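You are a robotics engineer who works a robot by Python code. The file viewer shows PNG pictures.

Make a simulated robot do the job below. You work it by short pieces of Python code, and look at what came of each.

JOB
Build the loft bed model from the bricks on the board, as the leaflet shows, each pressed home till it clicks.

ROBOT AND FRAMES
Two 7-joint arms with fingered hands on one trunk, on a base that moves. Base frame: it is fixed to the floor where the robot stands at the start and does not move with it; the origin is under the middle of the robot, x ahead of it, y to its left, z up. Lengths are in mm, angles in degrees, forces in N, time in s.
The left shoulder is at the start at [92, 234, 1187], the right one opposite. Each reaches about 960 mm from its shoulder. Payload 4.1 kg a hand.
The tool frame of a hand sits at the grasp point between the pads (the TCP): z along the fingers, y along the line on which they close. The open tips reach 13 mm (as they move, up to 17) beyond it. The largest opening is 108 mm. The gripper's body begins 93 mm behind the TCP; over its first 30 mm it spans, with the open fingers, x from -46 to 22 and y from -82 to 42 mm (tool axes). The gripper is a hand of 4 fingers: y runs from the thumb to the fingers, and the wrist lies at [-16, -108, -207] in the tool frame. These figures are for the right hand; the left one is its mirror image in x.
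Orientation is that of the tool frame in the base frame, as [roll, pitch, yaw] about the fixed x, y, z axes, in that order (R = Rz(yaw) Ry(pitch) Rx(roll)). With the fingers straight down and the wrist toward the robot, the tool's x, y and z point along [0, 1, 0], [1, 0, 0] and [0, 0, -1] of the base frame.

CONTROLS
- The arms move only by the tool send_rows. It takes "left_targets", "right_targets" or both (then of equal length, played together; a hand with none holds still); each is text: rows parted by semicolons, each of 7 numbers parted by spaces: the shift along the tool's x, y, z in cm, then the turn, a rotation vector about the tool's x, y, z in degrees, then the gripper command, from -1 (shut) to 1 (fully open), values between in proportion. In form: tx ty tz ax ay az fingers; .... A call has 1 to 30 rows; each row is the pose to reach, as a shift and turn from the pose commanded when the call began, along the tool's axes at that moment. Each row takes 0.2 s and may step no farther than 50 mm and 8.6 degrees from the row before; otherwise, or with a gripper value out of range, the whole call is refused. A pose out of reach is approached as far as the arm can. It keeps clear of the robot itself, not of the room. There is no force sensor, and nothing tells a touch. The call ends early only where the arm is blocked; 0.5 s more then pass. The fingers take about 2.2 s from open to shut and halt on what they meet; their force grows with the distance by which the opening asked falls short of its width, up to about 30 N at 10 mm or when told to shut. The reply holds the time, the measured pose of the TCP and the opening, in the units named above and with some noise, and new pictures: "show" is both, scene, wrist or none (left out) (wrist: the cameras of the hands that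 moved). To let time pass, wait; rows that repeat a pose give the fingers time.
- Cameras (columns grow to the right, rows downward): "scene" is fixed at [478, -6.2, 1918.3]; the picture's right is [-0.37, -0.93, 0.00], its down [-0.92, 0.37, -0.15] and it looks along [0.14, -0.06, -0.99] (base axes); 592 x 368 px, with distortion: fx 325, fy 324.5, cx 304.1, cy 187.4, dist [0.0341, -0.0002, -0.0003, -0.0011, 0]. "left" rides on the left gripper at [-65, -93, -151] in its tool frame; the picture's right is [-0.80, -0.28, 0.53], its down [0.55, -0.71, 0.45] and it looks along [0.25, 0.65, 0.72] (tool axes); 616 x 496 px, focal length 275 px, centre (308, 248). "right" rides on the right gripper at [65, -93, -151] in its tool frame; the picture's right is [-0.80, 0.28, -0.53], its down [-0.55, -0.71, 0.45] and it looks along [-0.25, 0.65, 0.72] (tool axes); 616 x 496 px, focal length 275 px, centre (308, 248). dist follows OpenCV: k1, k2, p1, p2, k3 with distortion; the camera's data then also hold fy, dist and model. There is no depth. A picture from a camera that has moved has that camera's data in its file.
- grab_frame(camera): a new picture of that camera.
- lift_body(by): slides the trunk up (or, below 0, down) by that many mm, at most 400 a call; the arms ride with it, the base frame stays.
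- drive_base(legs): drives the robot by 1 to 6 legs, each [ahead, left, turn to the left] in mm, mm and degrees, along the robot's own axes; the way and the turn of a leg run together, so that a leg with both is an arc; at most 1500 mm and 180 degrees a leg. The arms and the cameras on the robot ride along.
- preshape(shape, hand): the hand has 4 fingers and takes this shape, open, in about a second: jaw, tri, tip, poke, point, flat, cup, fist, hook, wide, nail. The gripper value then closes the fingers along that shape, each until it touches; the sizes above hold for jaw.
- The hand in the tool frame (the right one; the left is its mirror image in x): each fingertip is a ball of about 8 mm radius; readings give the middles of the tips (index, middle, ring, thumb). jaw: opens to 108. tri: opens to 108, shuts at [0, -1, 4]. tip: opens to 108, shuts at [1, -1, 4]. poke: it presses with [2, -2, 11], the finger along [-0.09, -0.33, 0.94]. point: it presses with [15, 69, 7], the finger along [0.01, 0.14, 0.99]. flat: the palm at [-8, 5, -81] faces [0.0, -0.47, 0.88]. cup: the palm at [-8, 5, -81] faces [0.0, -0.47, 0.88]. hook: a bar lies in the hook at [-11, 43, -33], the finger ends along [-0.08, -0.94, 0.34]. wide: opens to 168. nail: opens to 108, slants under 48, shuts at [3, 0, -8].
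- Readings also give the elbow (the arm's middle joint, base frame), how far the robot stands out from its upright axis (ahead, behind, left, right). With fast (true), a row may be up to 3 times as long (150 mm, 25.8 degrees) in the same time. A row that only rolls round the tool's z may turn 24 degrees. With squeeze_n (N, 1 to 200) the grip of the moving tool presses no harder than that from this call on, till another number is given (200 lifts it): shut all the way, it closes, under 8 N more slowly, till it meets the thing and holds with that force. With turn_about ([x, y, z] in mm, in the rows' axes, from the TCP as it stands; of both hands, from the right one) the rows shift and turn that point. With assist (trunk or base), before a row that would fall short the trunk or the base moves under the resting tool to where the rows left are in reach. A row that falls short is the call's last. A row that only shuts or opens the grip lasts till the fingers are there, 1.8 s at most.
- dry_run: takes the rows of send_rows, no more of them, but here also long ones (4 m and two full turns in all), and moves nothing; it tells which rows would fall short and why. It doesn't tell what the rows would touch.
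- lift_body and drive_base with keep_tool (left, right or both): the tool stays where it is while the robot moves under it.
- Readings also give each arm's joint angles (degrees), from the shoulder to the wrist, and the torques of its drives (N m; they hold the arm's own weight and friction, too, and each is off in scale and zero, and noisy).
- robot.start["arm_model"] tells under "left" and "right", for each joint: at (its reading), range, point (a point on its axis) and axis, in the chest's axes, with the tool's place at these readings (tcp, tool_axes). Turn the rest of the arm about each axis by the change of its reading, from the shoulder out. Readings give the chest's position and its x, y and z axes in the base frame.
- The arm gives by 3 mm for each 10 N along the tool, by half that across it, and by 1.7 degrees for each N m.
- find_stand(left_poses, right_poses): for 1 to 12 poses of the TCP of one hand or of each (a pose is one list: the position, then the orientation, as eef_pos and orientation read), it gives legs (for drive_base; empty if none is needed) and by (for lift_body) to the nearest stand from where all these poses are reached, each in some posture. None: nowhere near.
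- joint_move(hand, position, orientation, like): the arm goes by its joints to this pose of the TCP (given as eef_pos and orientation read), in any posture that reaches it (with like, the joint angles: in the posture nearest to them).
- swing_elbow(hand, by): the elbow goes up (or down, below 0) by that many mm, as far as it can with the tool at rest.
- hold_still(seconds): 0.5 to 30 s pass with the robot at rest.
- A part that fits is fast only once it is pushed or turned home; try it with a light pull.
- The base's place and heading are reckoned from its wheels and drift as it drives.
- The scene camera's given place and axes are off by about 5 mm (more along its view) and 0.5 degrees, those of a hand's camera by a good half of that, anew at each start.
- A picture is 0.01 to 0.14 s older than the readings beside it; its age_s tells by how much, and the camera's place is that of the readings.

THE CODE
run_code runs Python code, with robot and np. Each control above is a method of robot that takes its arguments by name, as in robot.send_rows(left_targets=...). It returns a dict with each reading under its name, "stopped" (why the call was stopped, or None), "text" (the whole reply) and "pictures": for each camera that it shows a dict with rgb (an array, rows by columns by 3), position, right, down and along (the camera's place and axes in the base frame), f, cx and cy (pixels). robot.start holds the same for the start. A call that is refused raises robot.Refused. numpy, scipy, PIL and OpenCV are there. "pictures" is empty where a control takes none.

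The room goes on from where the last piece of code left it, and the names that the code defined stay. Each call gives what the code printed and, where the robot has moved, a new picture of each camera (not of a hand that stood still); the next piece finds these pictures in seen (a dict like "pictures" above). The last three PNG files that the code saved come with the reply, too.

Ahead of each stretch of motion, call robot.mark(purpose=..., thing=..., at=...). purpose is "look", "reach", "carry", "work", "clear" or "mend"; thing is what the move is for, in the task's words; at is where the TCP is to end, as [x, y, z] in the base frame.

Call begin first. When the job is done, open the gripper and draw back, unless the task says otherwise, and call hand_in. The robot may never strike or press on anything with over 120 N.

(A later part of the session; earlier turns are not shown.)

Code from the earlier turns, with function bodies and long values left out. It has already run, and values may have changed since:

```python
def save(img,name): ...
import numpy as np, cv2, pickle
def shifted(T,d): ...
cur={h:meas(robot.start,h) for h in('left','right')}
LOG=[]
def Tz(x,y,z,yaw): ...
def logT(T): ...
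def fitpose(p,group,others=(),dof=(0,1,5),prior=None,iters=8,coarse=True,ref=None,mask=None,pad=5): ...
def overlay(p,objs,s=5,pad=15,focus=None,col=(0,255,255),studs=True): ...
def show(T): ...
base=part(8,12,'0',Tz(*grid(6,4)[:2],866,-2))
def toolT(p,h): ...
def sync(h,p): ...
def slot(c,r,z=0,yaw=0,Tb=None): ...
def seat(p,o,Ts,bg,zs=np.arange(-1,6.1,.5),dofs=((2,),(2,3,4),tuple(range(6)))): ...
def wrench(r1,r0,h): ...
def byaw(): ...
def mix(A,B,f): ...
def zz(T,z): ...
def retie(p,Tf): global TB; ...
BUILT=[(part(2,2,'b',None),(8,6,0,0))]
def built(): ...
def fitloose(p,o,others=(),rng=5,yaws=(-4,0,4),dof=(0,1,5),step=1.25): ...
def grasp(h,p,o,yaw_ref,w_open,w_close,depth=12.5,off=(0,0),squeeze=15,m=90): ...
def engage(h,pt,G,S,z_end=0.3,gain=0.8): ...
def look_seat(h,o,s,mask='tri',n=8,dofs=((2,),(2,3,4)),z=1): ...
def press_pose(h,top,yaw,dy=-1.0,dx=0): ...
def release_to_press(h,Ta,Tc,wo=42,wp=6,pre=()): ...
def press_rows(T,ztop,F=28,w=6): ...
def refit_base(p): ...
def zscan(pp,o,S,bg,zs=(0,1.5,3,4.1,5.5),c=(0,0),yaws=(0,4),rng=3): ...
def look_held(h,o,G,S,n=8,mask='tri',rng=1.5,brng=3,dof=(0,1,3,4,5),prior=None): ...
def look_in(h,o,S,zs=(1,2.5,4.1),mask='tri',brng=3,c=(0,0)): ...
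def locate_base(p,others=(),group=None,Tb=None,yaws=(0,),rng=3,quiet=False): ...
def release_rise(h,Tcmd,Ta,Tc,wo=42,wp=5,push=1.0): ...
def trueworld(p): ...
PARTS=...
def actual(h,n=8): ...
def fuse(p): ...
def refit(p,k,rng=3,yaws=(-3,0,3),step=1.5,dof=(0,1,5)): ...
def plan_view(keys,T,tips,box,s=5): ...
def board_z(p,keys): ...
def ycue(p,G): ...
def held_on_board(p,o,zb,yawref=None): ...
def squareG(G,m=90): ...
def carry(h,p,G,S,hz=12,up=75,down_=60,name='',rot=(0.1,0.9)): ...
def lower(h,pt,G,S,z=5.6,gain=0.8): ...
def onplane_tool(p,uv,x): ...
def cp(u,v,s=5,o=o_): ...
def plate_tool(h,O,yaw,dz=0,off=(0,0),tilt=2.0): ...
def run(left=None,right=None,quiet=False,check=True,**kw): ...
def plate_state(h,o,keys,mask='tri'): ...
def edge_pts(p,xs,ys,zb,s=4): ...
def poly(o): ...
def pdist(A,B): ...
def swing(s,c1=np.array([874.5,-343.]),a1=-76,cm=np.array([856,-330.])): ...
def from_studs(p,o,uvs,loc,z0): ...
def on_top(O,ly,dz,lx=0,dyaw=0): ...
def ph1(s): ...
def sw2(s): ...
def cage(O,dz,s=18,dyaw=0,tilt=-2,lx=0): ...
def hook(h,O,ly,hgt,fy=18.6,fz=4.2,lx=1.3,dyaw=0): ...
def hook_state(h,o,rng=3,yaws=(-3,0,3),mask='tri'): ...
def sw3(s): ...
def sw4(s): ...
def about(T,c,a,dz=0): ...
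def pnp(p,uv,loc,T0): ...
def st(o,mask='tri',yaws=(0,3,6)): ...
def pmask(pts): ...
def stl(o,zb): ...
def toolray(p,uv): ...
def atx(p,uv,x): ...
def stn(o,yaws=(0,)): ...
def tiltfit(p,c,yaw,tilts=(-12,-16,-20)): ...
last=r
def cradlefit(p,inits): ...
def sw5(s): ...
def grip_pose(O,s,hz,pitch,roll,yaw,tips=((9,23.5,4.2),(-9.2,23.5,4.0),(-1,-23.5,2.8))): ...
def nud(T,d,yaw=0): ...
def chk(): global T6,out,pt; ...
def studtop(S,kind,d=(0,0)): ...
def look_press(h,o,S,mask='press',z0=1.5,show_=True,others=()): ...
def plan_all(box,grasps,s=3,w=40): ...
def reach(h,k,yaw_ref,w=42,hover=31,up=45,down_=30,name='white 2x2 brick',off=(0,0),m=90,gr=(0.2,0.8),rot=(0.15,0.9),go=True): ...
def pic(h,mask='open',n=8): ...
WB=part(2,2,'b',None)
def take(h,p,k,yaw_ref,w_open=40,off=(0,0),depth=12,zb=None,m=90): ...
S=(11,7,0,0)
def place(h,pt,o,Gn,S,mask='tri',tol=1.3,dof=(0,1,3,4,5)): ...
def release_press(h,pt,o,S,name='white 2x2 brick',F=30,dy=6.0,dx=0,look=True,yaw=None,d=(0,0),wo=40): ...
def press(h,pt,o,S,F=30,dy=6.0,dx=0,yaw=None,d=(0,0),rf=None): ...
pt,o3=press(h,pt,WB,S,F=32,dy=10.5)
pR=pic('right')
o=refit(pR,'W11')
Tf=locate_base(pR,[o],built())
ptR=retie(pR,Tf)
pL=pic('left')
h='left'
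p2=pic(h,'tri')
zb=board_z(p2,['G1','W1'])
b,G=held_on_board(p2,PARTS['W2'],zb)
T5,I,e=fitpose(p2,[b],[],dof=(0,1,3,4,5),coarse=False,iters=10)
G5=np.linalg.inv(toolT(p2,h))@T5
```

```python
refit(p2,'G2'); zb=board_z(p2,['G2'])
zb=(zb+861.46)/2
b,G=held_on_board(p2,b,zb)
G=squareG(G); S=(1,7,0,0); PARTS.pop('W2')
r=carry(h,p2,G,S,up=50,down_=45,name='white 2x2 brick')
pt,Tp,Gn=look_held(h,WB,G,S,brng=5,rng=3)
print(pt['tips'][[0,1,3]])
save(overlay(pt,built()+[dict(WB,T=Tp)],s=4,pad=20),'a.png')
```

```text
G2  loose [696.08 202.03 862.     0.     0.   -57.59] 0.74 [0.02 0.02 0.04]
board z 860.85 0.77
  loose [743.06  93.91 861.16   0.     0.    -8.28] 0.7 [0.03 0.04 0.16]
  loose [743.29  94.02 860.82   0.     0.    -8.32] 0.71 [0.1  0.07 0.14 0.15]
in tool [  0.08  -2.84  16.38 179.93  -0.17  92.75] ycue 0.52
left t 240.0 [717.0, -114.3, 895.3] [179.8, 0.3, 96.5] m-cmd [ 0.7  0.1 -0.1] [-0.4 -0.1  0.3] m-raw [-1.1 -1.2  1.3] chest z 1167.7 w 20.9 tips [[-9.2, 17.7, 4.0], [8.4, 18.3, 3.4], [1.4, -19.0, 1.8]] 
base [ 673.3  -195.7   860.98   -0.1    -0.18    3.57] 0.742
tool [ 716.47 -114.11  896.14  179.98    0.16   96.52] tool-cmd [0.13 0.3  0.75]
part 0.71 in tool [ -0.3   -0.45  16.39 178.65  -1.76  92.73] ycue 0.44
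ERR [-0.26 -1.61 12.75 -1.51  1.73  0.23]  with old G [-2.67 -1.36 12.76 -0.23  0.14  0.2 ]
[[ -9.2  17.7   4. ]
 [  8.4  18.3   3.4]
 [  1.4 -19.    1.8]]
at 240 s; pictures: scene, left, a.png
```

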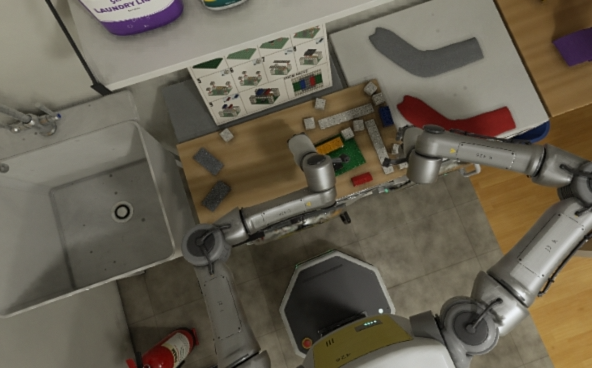

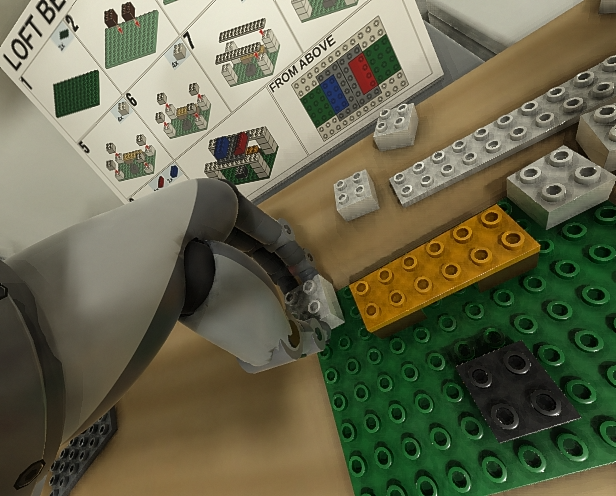

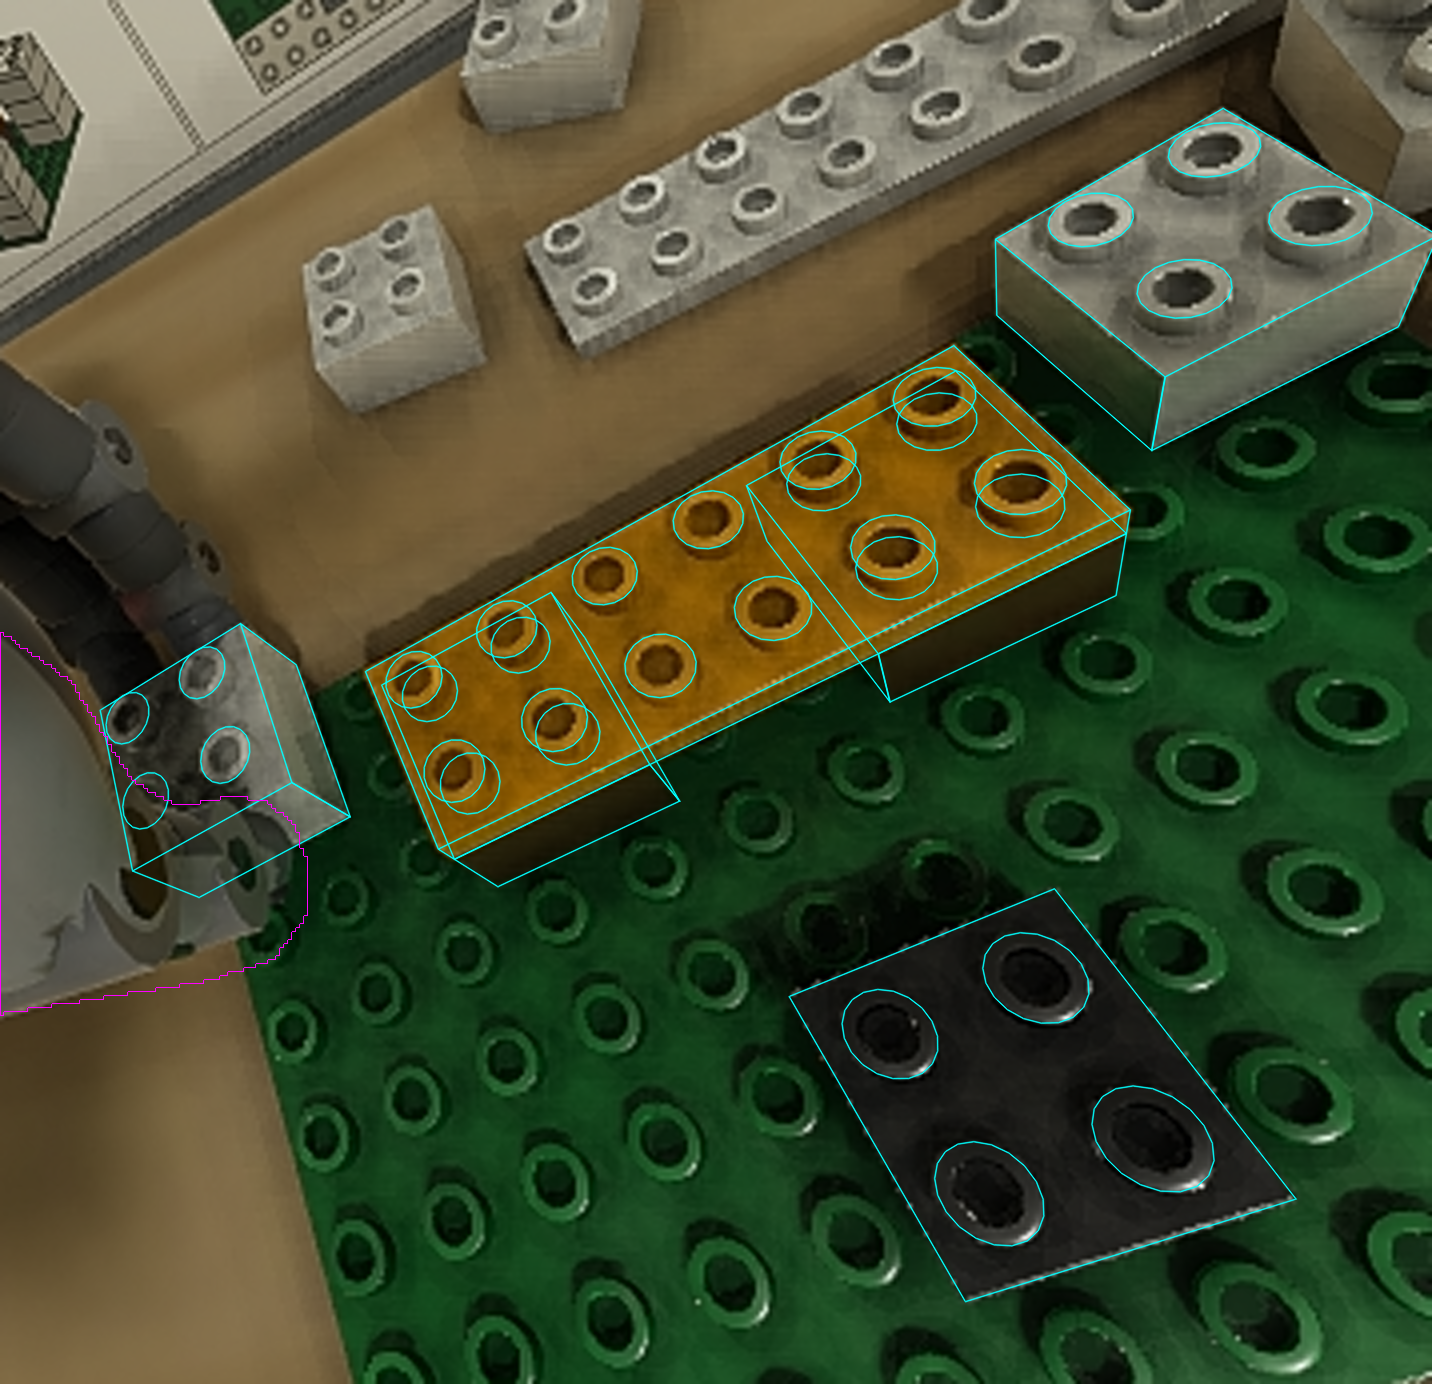

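```python
def depth6(pt,o,Tp):
    T6,I,e=fitpose(pt,[dict(o,T=Tp)],[base]+built(),dof=range(6),coarse=False,iters=15)
    G6=np.linalg.inv(toolT(pt,pt['h']))@T6; print('  6dof in tool',show(G6),round(e,3),'ycue',ycue(pt,G6)); return G6
def place(h,pt,o,Gn,S,mask='tri',tol=2.0,dof=(0,1,3,4,5),bias=(-0.4,0),w6=0.4):
    r=lower(h,pt,Gn,S,z=6.2)
    pt,Tp,G2=look_held(h,o,Gn,S,mask=mask,dof=dof)
    G6=depth6(pt,o,Tp)
    err=logT(np.linalg.inv(slot(*S))@Tp)
    if np.hypot(err[0],err[1])>tol or err[2]<4.2:
        print('HOLD: error too large'); save(overlay(pt,[dict(o,T=Tp)],s=6,pad=25),'a.png'); return pt,Tp,G2,None
    r0=last; Gm=mix(mix(Gn,G2,0.7),G6,w6)
    r=engage(h,pt,Gm,slot(*S)@Tz(bias[0],bias[1],0,0),z_end=0.5,gain=0.8)
    print('force',wrench(last,r0,h))
    pt,out=look_in(h,o,S,mask=mask)
    save(overlay(pt,[dict(o,T=out[2.5])],s=6,pad=25),'a.png')
    return pt,Tp,Gm,out
G6=depth6(pt,WB,Tp)
pt,Tp,Gm,out=place(h,pt,WB,Gn,S)
```

```text
6dof in tool [ -0.42  -0.7   16.02 178.71  -1.85  92.74] 0.702 ycue 0.2
left t 241.9 [717.7, -112.4, 888.4] [177.8, -1.2, 96.1] m-cmd [ 1.5  0.8 -1.2] [-0.  -0.4 -0.2] m-raw [-0.1 -0.3  1. ] chest z 1167.6 w 21.5 tips [[-9.2, 17.7, 4.0], [8.4, 18.3, 3.4], [1.4, -19.0, 1.8]] 
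base [ 673.49 -196.25  861.58   -0.14   -0.04    3.47] 0.748
tool [ 716.04 -112.77  889.16  177.89   -1.33   96.15] tool-cmd [-0.19  0.4  -0.44]
part 0.7 in tool [  0.16  -0.28  16.4  179.92  -1.15  92.22] ycue 0.48
ERR [-0.17  1.3   5.76  1.34 -0.9   0.45]  with old G [-0.33  0.84  5.76  0.08 -0.29 -0.06]
  6dof in tool [  0.26  -0.06  16.69 179.93  -1.02  92.31] 0.697 ycue 0.67
left t 243.2 [716.3, -111.6, 886.2] [178.6, -0.5, 96.3] m-cmd [0.3 1.9 2.2] [0.  0.  0.4] m-raw [-1.5  1.3  3.9] chest z 1167.7 w 19.9 tips [[-10.4, 17.2, 4.6], [8.4, 18.3, 3.4], [1.4, -19.0, 1.8]] 
force [-3.8 -0.6 -4. ]
base [ 672.23 -194.76  861.76   -0.09   -0.18    3.27] 0.751
tool [ 715.5  -111.95  886.46  178.84   -0.65   96.29]
   [ 1.32  0.64  1.    0.51 -0.22 -0.68] 0.703 in tool [ 0.1  1.  18.5] ycue 1.9
   [ 0.39  0.12  2.5   0.7  -0.32 -0.32] 0.719 in tool [-0.3  0.1 17. ] ycue 0.92
   [-0.8  -0.46  4.1   0.97  0.13 -0.02] 0.705 in tool [-0.8 -1.1 15.3] ycue -0.2
at 243 s; pictures: scene, left, a.png
```

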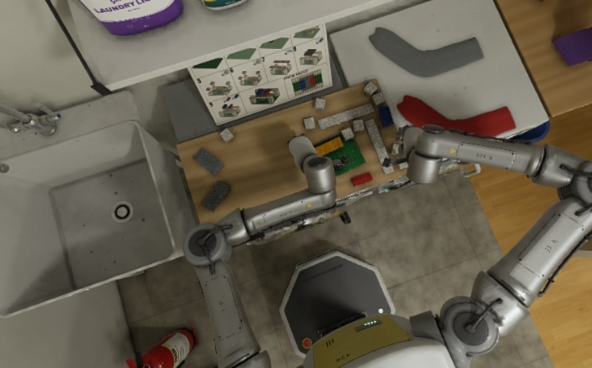

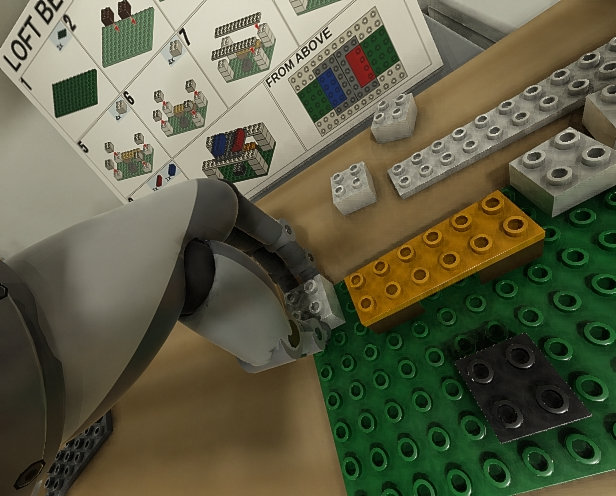

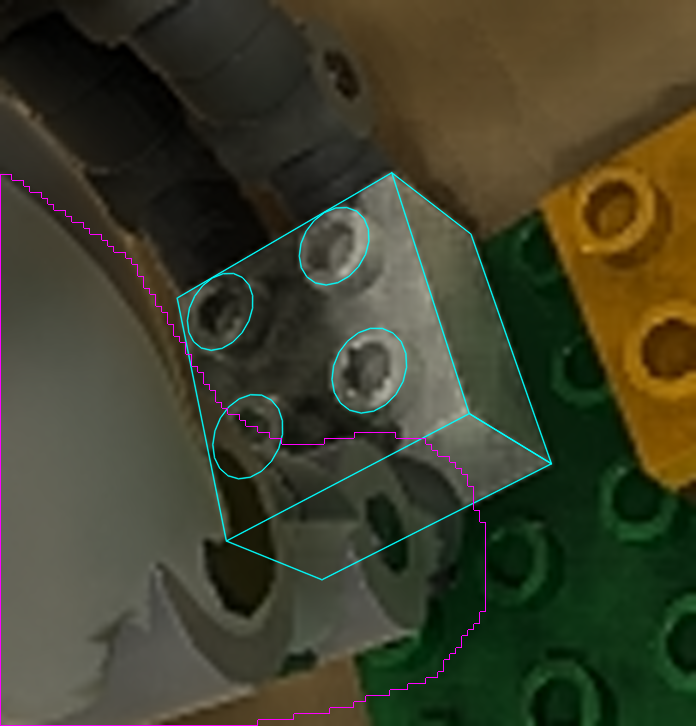

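```python
def press(h,pt,o,S,F=32,fx=0.0,dx=0,yaw=None,d=(0,0),comp=2.0):
    sync(h,pt); top=studtop(S,o['kind'],d); yaw=byaw() if yaw is None else yaw
    dy=pt['tips'][:2,1].mean()-fx
    Tc=press_pose(h,top,yaw,dy=dy,dx=dx); Tp0=zz(mix(cur[h],Tc,0.9),cur[h][2,3]); z0=Tc[2,3]
    rows=press_rows(Tp0,top[2],F,5); back=-Tp0[:3,1]*comp
    r=run(**{h:rows+[(zz(Tp0,z0-5),5),(zz(shifted(Tp0,back*.6),z0+0.5),5),(zz(shifted(Tp0,back),z0+6),5)]})
    return look_press(h,o,S,z0=0.5)
def finish(h,pt,o,S,name='white 2x2 brick'):
    pt,o3,rf=release_press(h,pt,o,S,dy=8,name=name)
    e=logT(np.linalg.inv(slot(*S))@o3[2]); e1=logT(np.linalg.inv(slot(*S))@o3[1])
    if np.hypot(e[0],e[1])>1.6 or abs(e[5])>3:
        print('HOLD: not on its studs?'); save(overlay(pt,[dict(o,T=o3[2])],s=6,pad=25),'a.png'); return pt,None
    pt,o3=press(h,pt,o,S,fx=float(np.clip(-0.3*e1[4],-2,2)))
    return pt,o3
pt,o3=finish(h,pt,WB,S)
```

```text
left t 246.5 [706.9, -113.6, 909.3] [179.7, -0.1, 93.1] m-cmd [-0.7 -1.  -1. ] [ 0.1 -0.3 -0.2] m-raw [-3.  -0.2  1.7] chest z 1167.7 w 4.4 tips [[-8.4, 9.0, 3.7], [9.8, 10.8, 4.1], [-1.0, -9.8, 3.2]] 
base [ 673.34 -195.35  861.57   -0.08   -0.07    2.91] 0.745
tool [ 707.44 -113.64  909.92  179.81   -0.17   93.14] tips [[-8.4, 9.0, 3.7], [9.8, 10.8, 4.1], [-1.0, -9.8, 3.2]]
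  seat (2,) [ 0.    0.    2.43  0.    0.   -0.  ] 0.824 [0.05]
  seat (2, 3, 4) [0.   0.   2.33 0.13 0.4  0.  ] 0.826 [0.1  0.21 0.3 ]
  seat (0, 1, 2, 3, 4, 5) [0.08 0.08 2.12 0.19 0.56 0.07] 0.824 [0.09 0.07 0.16 0.31 0.35 0.18]
left t 249.2 [705.7, -112.7, 905.7] [-179.9, 0.5, 92.6] m-cmd [ 0.5  0.9 -2.1] [-0.5  0.1 -0.3] m-raw [-2.   0.7  0.2] chest z 1169.4 w 5.5 tips [[-10.9, 12.2, 5.0], [8.8, 12.4, 5.0], [-0.8, -10.6, 3.1]] 
base [ 675.15 -194.57  861.19   -0.17   -0.1     2.1 ] 0.747
tool [ 705.56 -112.98  906.75 -179.86    0.26   92.61] tips [[-10.9, 12.2, 5.0], [8.8, 12.4, 5.0], [-0.8, -10.6, 3.1]]
  seat (2,) [-0.    0.    0.08  0.    0.    0.  ] 0.769 [0.09]
  seat (2, 3, 4) [-0.    0.    0.35  0.58 -0.38  0.  ] 0.784 [0.12 0.19 0.31]
  seat (0, 1, 2, 3, 4, 5) [ 0.04 -0.1   0.38  0.32 -0.91  0.13] 0.781 [0.07 0.07 0.17 0.25 0.36 0.2 ]
at 249 s; pictures: scene, left, a.png
```

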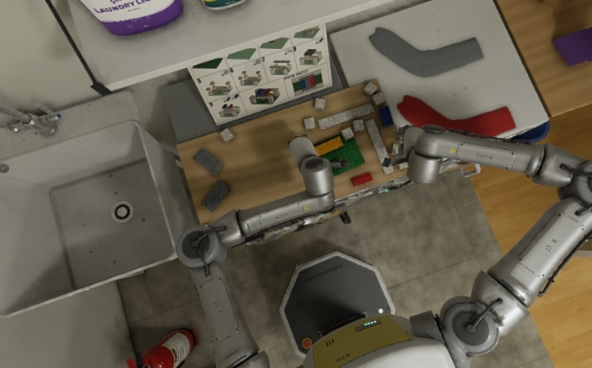

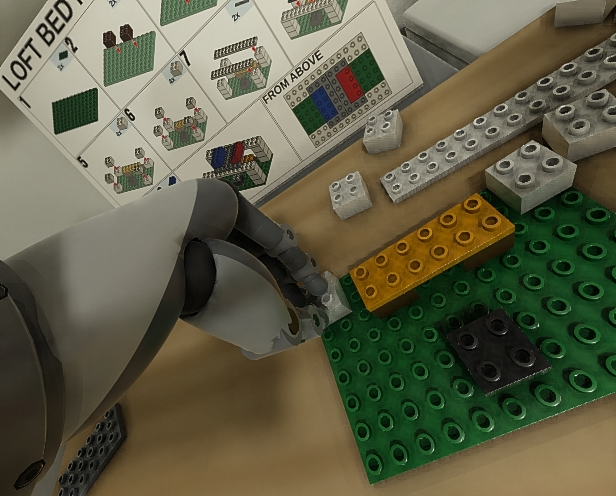

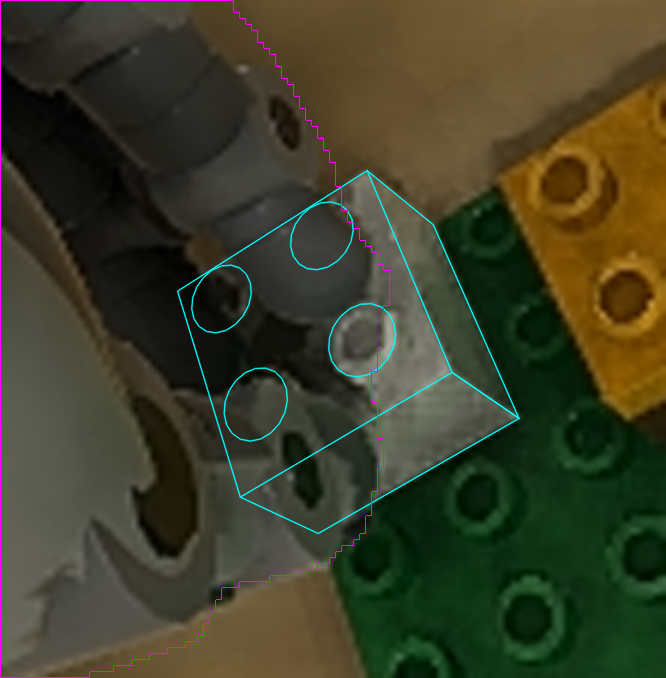

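```python
BUILT.append((WB,S)); sync(h,pt)
r=reach('left','W3',0,w=44,up=25,gr=(0.3,0.85))
pL=pic('left'); refit(pL,'W3',rng=4); save(overlay(pL,[PARTS['W3']],s=5,pad=25),'b.png')
h='right'; pR=pic(h); refit(pR,'W11',rng=1.5,yaws=(0,)); refit(pR,'W12',rng=1.5,yaws=(0,))
def near_z(p,keys):
    zs=[]
    for k in keys:
        o=fitloose(p,PARTS[k],rng=2.5,step=1.25,yaws=(0,)); T,I,e=fitpose(p,[o],dof=(0,1,2,5),coarse=False); print('   z from',k,T[2,3].round(2),round(e,2)); 
        if e>0.5: zs.append(T[2,3])
    return float(np.mean(zs))
robot.mark(purpose='reach',thing='white 2x2 brick',at=list(PARTS['W11']['T'][:3,3]+[0,0,16]))
r=grasp(h,pR,PARTS['W11'],-33,38,16,depth=12.5,squeeze=15,off=(-2.5,0.5))
p2=pic(h,'tri'); zb=near_z(p2,['RB','W12'])
b,G=held_on_board(p2,PARTS['W11'],zb)
save(overlay(p2,[b,PARTS['W12']],s=6,pad=25),'a.png')
```

```text
left t 252.7 [598.1, 168.2, 909.0] [179.8, 0.1, 79.6] m-cmd [ 0.7 -0.2  0. ] [-0.1 -0.2  0.1] m-raw [-0.3  0.7  2.1] chest z 1170.0 w 43.5 tips [[-9.0, 29.9, 4.2], [9.5, 29.5, 2.8], [3.6, -29.6, 2.9]] 
W3  loose [598.19 170.15 862.     0.     0.   -10.65] 0.76 [0.03 0.03 0.14]
W11  loose [ 612.3  -407.13  862.      0.      0.    -32.83] 0.69 [0.05 0.04 0.18]
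W12  loose [ 563.74 -406.16  862.      0.      0.     -6.87] 0.84 [0.02 0.03 0.11]
right t 255.1 [615.3, -405.3, 880.3] [179.8, -0.1, 57.0] m-cmd [ 2.1 -0.5  1.8] [-0.  -0.2 -0.2] m-raw [-1.7  0.8  1.4] chest z 1170.0 w 20.0 tips [[9.2, 16.0, 3.7], [-9.0, 17.7, 4.4], [-0.3, -19.5, 3.1]] 
  loose [ 648.31 -359.37  862.      0.      0.     -2.78] 0.75 [0.01 0.01 0.01]
   z from RB 860.86 0.8
  loose [ 563.6  -405.83  862.      0.      0.     -4.62] 0.85 [0.02 0.02 0.09]
   z from W12 861.92 0.84
  loose [ 613.47 -407.48  861.39    0.      0.    -30.06] 0.57 [0.07 0.06 0.31]
  loose [ 614.18 -408.86  859.24    0.      0.    -29.71] 0.58 [0.24 0.17 0.39 0.31]
in tool [ -3.42  -0.75  18.55 179.91  -0.2   87.05] ycue 0.62
at 255 s; pictures: scene, right, left, b.png, a.png
```

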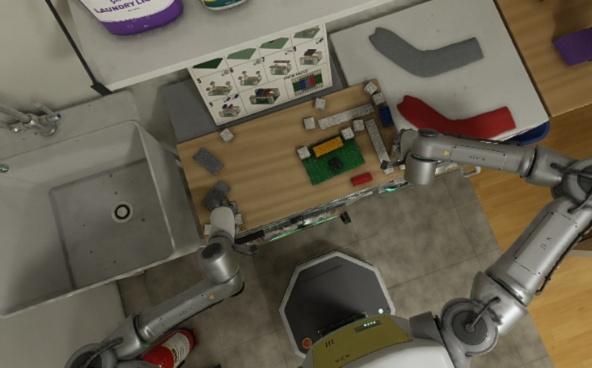

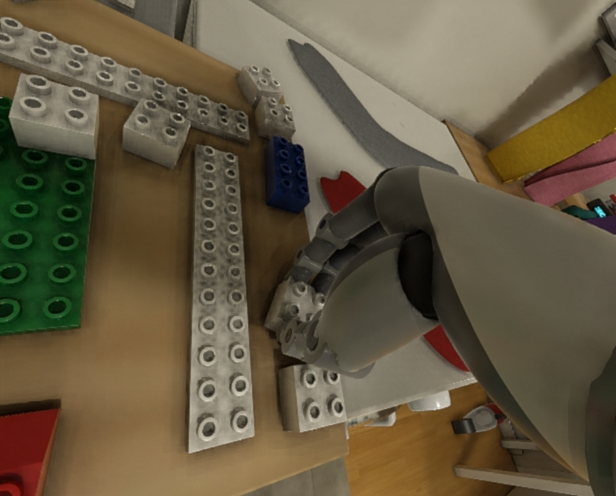

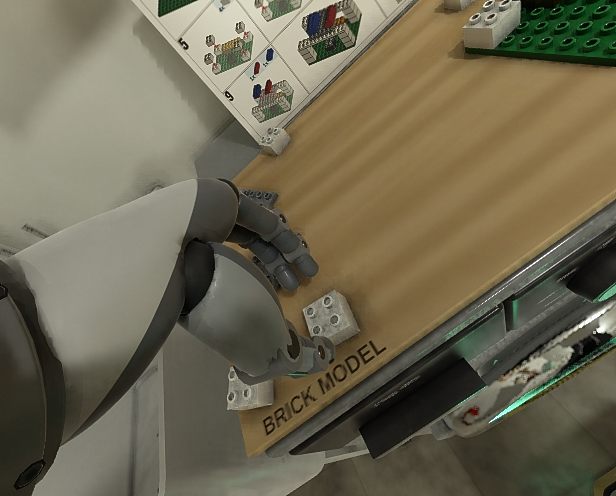

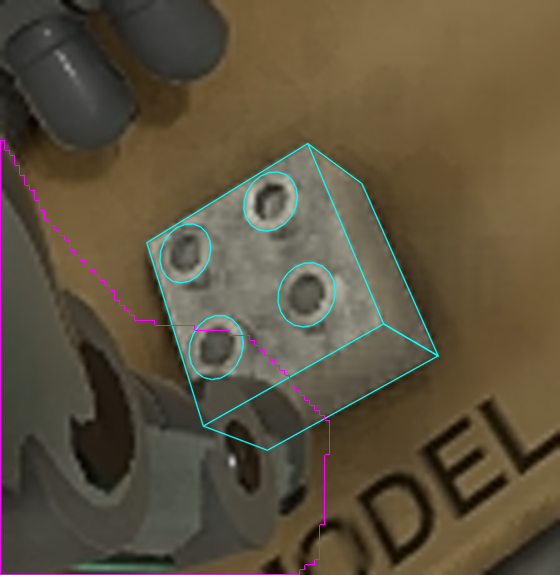

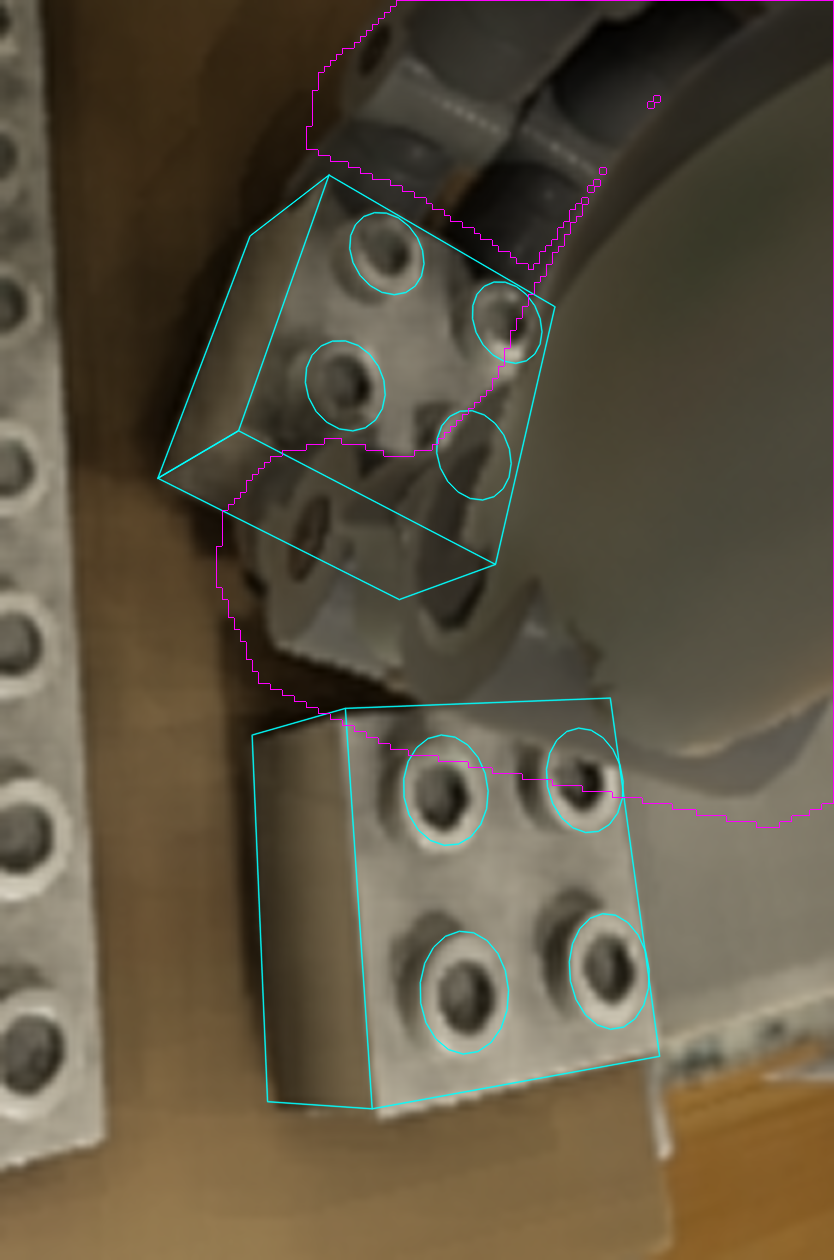

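```python
PARTS['W12']['T']=Tz(563.6,-405.8,862,-4.6); PARTS.pop('W11')
G=squareG(G); S=(11,1,0,0)
r=carry(h,p2,G,S,up=55,down_=45,name='white 2x2 brick')
pt,Tp,Gn=look_held(h,WB,G,S,brng=5,rng=3)
G6=depth6(pt,WB,Tp)
print(pt['tips'][[0,1,3]])
save(overlay(pt,[dict(WB,T=Tp)],s=6,pad=30),'a.png')
```

```text
right t 257.4 [630.6, -273.0, 896.3] [180.0, 0.1, 89.0] m-cmd [-0.3 -0.1 -1.3] [-0.2  0.2 -0.1] m-raw [-2.5  1.1 -0.7] chest z 1171.1 w 20.1 tips [[10.0, 17.3, 3.9], [-10.1, 17.3, 3.9], [-0.3, -19.5, 3.1]] 
base [ 674.02 -197.12  861.49   -0.13   -0.03    2.03] 0.794
tool [ 630.23 -273.14  896.71 -179.97   -0.05   89.01] tool-cmd [-0.63 -0.25 -0.85]
part 0.71 in tool [  -3.09   -1.77   18.54 -179.38   -3.17   87.29] ycue 0.14
ERR [-0.4   2.61 11.16  0.68  3.2  -0.33]  with old G [ 0.6   2.22 11.16 -0.04  0.24 -0.07]
  6dof in tool [  -3.21   -1.6    18.95 -179.35   -3.3    87.3 ] 0.709 ycue 0.37
[[ 10.   17.3   3.9]
 [-10.1  17.3   3.9]
 [ -0.3 -19.5   3.1]]
at 257 s; pictures: scene, right, a.png
```

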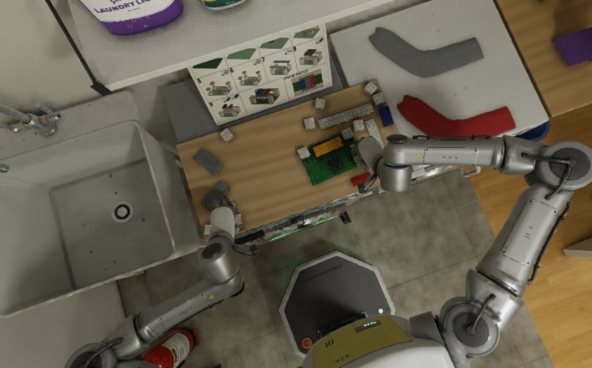

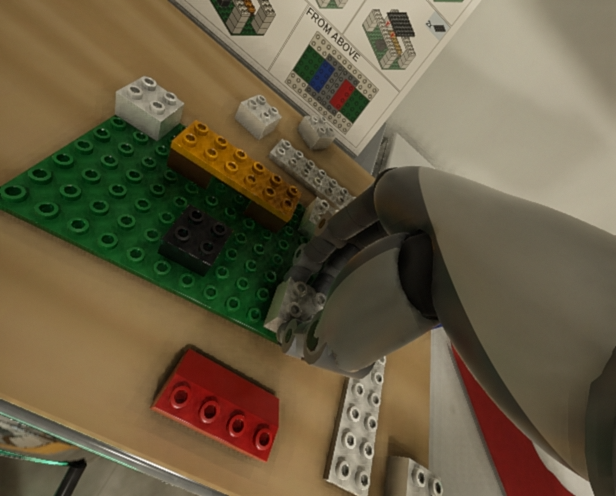

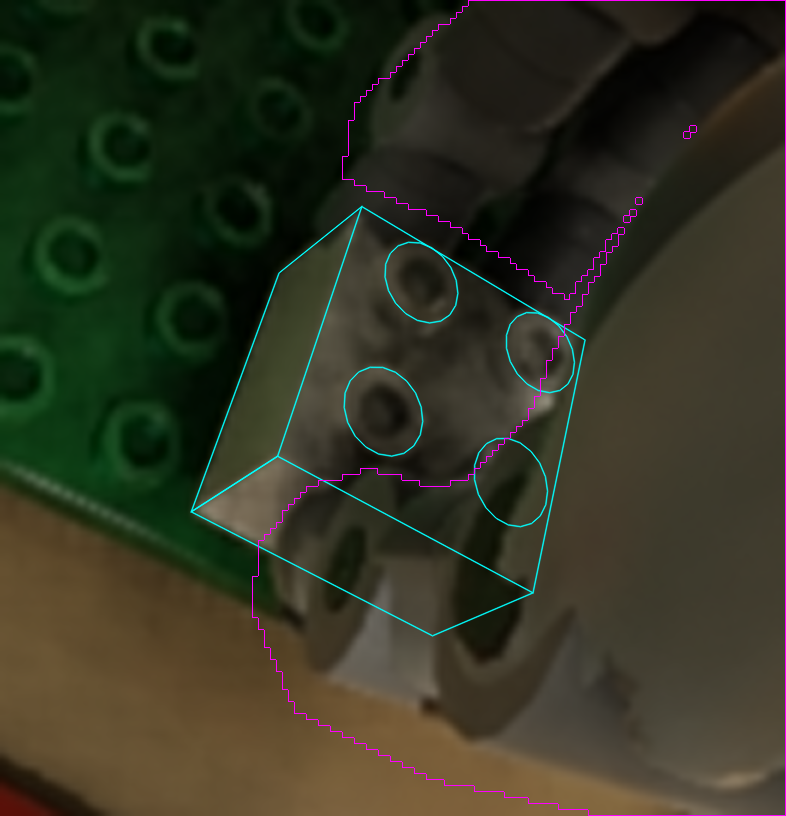

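```python
pt,Tp,Gm,out=place(h,pt,WB,Gn,S,bias=(-0.5,0))
```

```text
right t 258.5 [631.6, -275.2, 891.6] [176.5, 0.4, 89.4] m-cmd [ 1.8 -0.1 -0.2] [ 0.1 -0.3  0.1] m-raw [-1.1  0.8 -0.5] chest z 1171.1 w 21.0 tips [[8.9, 17.2, 3.7], [-10.1, 17.3, 3.9], [-0.3, -19.5, 3.1]] 
base [ 674.58 -197.5   861.68   -0.09   -0.05    2.04] 0.799
tool [ 631.29 -275.35  891.85  176.61    0.32   89.43] tool-cmd [ 1.52 -0.29  0.06]
part 0.64 in tool [  -3.38   -1.64   18.55 -179.63   -3.93   88.09] ycue 0.48
ERR [ 1.26  0.29  6.25 -0.06  0.55 -0.7 ]  with old G [ 1.14  0.59  6.25  0.14 -0.2   0.09]
  6dof in tool [  -3.48   -1.44   18.89 -179.58   -3.93   88.  ] 0.643 ycue 0.7
right t 259.8 [629.1, -275.0, 889.1] [176.6, 0.4, 89.9] m-cmd [-0.6  0.6  2.9] [-0.1  0.3  0. ] m-raw [-2.   1.4  2.6] chest z 1171.1 w 20.8 tips [[10.3, 17.2, 5.3], [-8.8, 17.2, 2.9], [-0.3, -19.5, 3.1]] 
force [-0.2  1.1 -4.5]
base [ 673.83 -197.4   862.68   -0.08   -0.02    1.93] 0.807
tool [ 628.9  -275.08  888.57  176.63    0.31   89.89]
   [ 1.29 -0.71  1.   -1.25  0.6   0.38] 0.645 in tool [-4.5 -0.2 20.6] ycue 2.05
   [ 0.39 -0.19  2.5  -1.34  0.36  0.05] 0.663 in tool [-4.  -1.1 19.1] ycue 1.05
   [-0.54  0.28  4.1  -1.73  0.11 -0.26] 0.661 in tool [-3.5 -1.9 17.4] ycue 0.03
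at 260 s; pictures: scene, right, a.png
```

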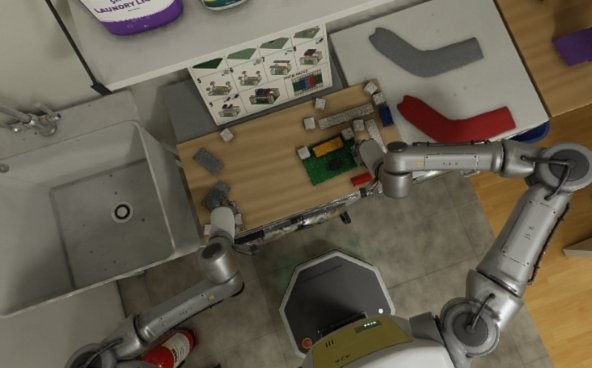

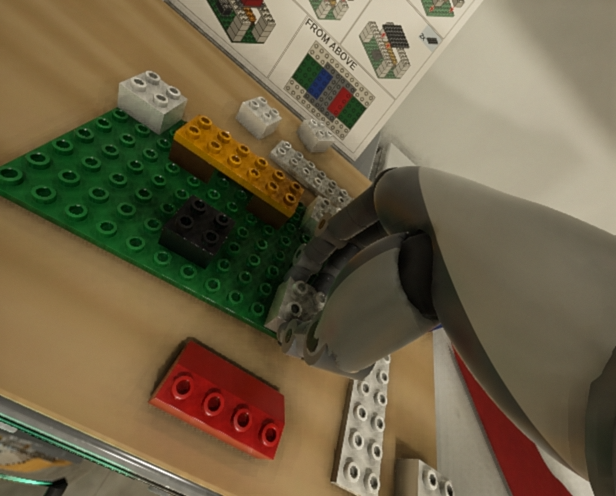

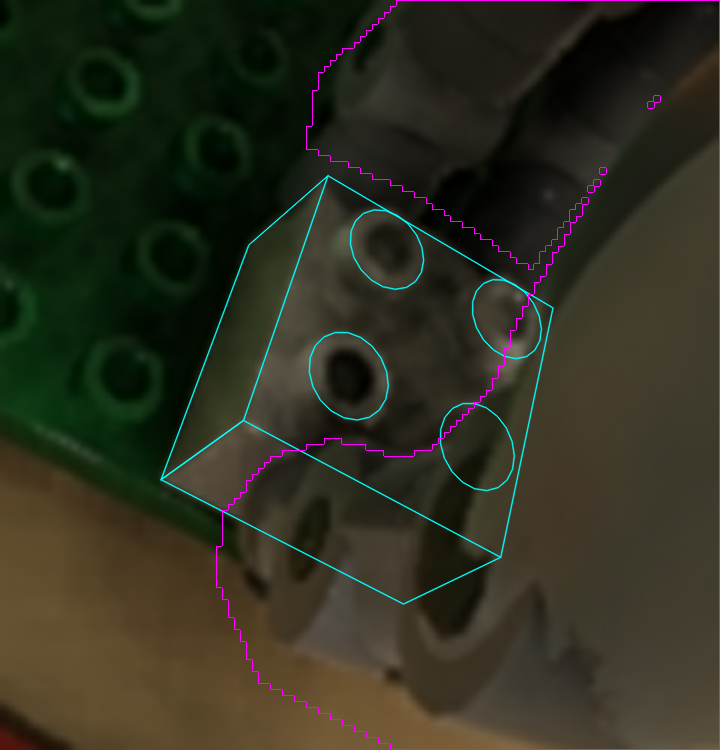

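```python
press.__defaults__=(32,0.0,0,None,(0,0),3.5)
pt,o3=finish(h,pt,WB,S)
```

```text
right t 263.5 [622.1, -278.2, 909.0] [179.5, 0.0, 92.1] m-cmd [ 1.5  1.  -1.3] [ 0.  -0.5  0.2] m-raw [-0.6  2.3 -0.7] chest z 1171.1 w 5.8 tips [[8.4, 7.9, 4.1], [-9.7, 7.8, 3.2], [0.6, -7.8, 1.7]] 
base [ 673.38 -197.07  861.67   -0.08   -0.01    1.88] 0.808
tool [ 620.62 -278.69  909.55  179.56   -0.08   92.04] tips [[8.4, 7.9, 4.1], [-9.7, 7.8, 3.2], [0.6, -7.8, 1.7]]
  seat (2,) [0.   0.   3.01 0.   0.   0.  ] 0.794 [0.09]
  seat (2, 3, 4) [ 0.    0.    2.75 -1.79  1.19  0.  ] 0.833 [0.15 0.23 0.3 ]
  seat (0, 1, 2, 3, 4, 5) [-0.49  0.21  3.86 -2.13  1.18  0.4 ] 0.841 [0.16 0.12 0.33 0.32 0.34 0.21]
right t 266.0 [618.3, -280.3, 907.4] [-179.9, 0.3, 92.1] m-cmd [ 1.9 -1.3 -0.4] [-0.3  0.1  0.2] m-raw [-0.2  0.5 -0.6] chest z 1171.0 w 4.3 tips [[9.3, 12.5, 4.4], [-10.1, 11.2, 5.1], [0.7, -11.2, 3.1]] 
base [ 677.13 -195.57  861.38   -0.13   -0.02    1.92] 0.778
tool [ 617.08 -279.55  908.46 -179.79    0.19   92.03] tips [[9.3, 12.5, 4.4], [-10.1, 11.2, 5.1], [0.7, -11.2, 3.1]]
  seat (2,) [0.   0.   0.16 0.   0.   0.  ] 0.83 [0.1]
  seat (2, 3, 4) [ 0.    0.   -0.41 -0.15  1.28  0.  ] 0.845 [0.24 0.24 0.33]
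  seat (0, 1, 2, 3, 4, 5) [-1.15  0.43  1.98 -0.69  1.14 -0.14] 0.861 [0.14 0.11 0.27 0.32 0.25 0.2 ]
at 266 s; pictures: scene, right, a.png
```

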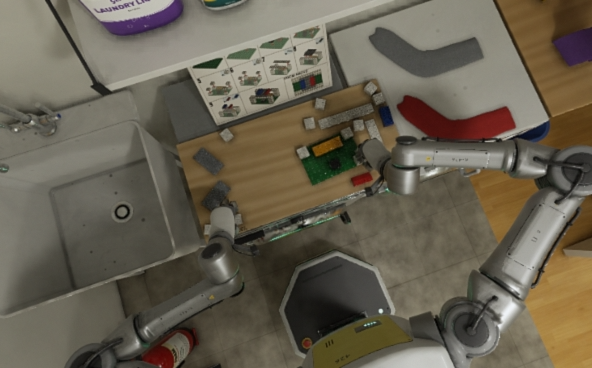

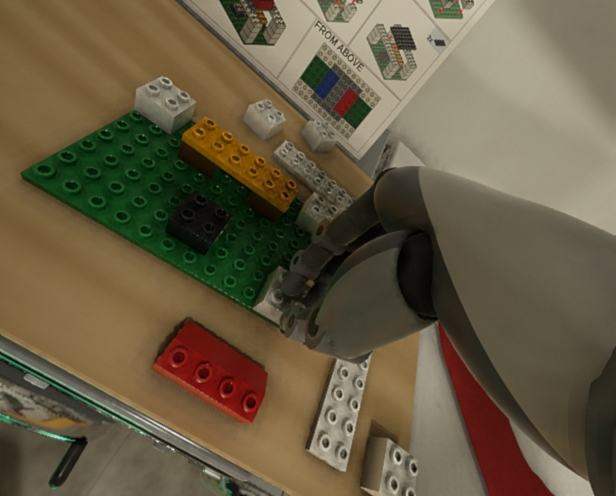

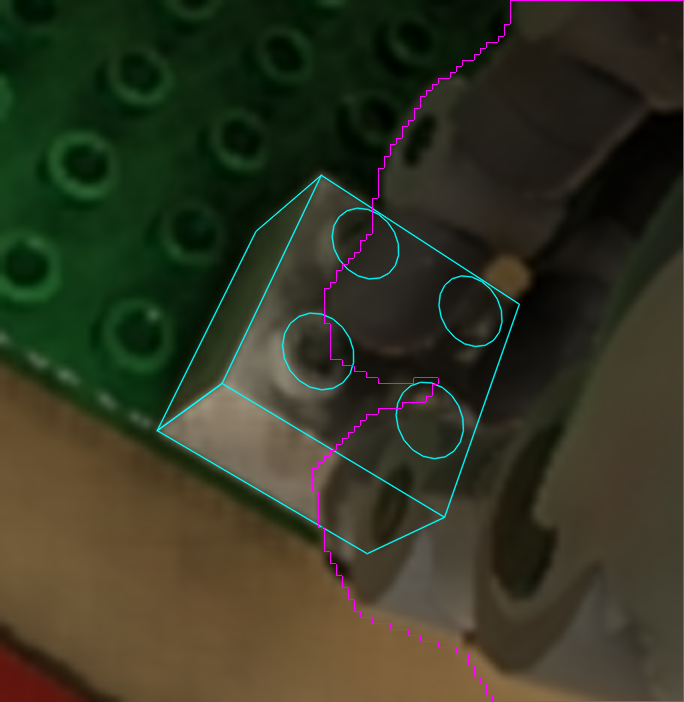

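```python
def press(h,pt,o,S,F=32,fx=0.0,dx=0,yaw=None,d=(0,0),comp=6.0,others=()):
    sync(h,pt); top=studtop(S,o['kind'],d); yaw=byaw() if yaw is None else yaw
    dy=pt['tips'][:2,1].mean()-fx
    Tc=press_pose(h,top,yaw,dy=dy,dx=dx); Tp0=zz(mix(cur[h],Tc,0.9),cur[h][2,3]); z0=Tc[2,3]
    rows=press_rows(Tp0,top[2],F,5); back=-Tp0[:3,1]*comp
    rows=[(shifted(T,back*0.25*np.clip((z0+2-T[2,3])/10,0,1)),w) for T,w in rows]
    r=run(**{h:rows+[(zz(shifted(Tp0,back*.45),z0-5),5),(zz(shifted(Tp0,back*.8),z0+0.5),5),(zz(shifted(Tp0,back),z0+6.5),5)]})
    return look_press(h,o,S,z0=0.5,others=others)
BUILT.append((WB,S)); sync(h,pt)
r=reach('right','W12',0,w=42,up=25,gr=(0.3,0.85))
pR=pic('right'); refit(pR,'W12',rng=3); save(overlay(pR,[PARTS['W12']],s=5,pad=25),'b.png')
Tf=locate_base(pR,[PARTS['W12']],built()); ptR=retie(pR,Tf); seat(ptR,WB,slot(*S),[base]+built()[:-1])
h='left'; pL=pic(h); refit(pL,'W3',rng=1.5,yaws=(0,))
robot.mark(purpose='reach',thing='white 2x2 brick',at=list(PARTS['W3']['T'][:3,3]+[0,0,16]))
r=grasp(h,pL,PARTS['W3'],0,42,16,depth=12,squeeze=15)
p2=pic(h,'tri'); zb=near_z(p2,['W4'])
b,G=held_on_board(p2,PARTS['W3'],zb)
save(overlay(p2,[b,PARTS['W4']],s=5,pad=25),'a.png')
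```

```text
right t 268.1 [561.5, -406.4, 908.5] [179.8, -0.3, 85.2] m-cmd [-2.1 -0.6 -0.5] [ 0.3 -0.2 -0.2] m-raw [-3.2  0.5 -0.2] chest z 1166.7 w 40.3 tips [[8.8, 28.7, 4.3], [-8.7, 28.7, 4.2], [-1.7, -29.1, 3.8]] 
W12  loose [ 562.28 -406.05  862.      0.      0.     -4.8 ] 0.6 [0.06 0.06 0.22]
base [ 675.36 -195.24  861.68   -0.04    0.19    1.96] 0.845
  seat (2,) [-0.   -0.    0.27  0.    0.    0.  ] 0.903 [0.03]
  seat (2, 3, 4) [-0.   -0.    0.67  0.58 -1.48  0.  ] 0.917 [0.04 0.07 0.12]
  seat (0, 1, 2, 3, 4, 5) [-1.48 -0.65  2.11  0.29 -0.98 -0.06] 0.933 [0.07 0.04 0.07 0.1  0.12 0.08]
W3  loose [597.7  170.36 862.     0.     0.   -10.51] 0.76 [0.03 0.03 0.14]
left t 270.6 [599.0, 170.9, 877.4] [179.8, 0.1, 79.7] m-cmd [ 1.3  0.5 -0.6] [-0.1 -0.2  0.2] m-raw [-0.5  1.2  0.7] chest z 1166.7 w 27.5 tips [[-9.8, 22.6, 4.4], [9.1, 20.6, 3.8], [0.2, -21.1, 3.0]] 
  loose [599.81 255.95 862.     0.     0.   -22.48] 0.66 [0.03 0.04 0.14]
   z from W4 861.17 0.68
  loose [599.12 170.14 861.17   0.     0.    -8.29] 0.71 [0.03 0.04 0.16]
  loose [599.22 170.17 861.03   0.     0.    -8.31] 0.71 [0.09 0.06 0.13 0.15]
in tool [   0.34    1.     16.81 -179.96   -0.19   88.  ] ycue 0.79
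at 271 s; pictures: scene, right, left, b.png, a.png
```

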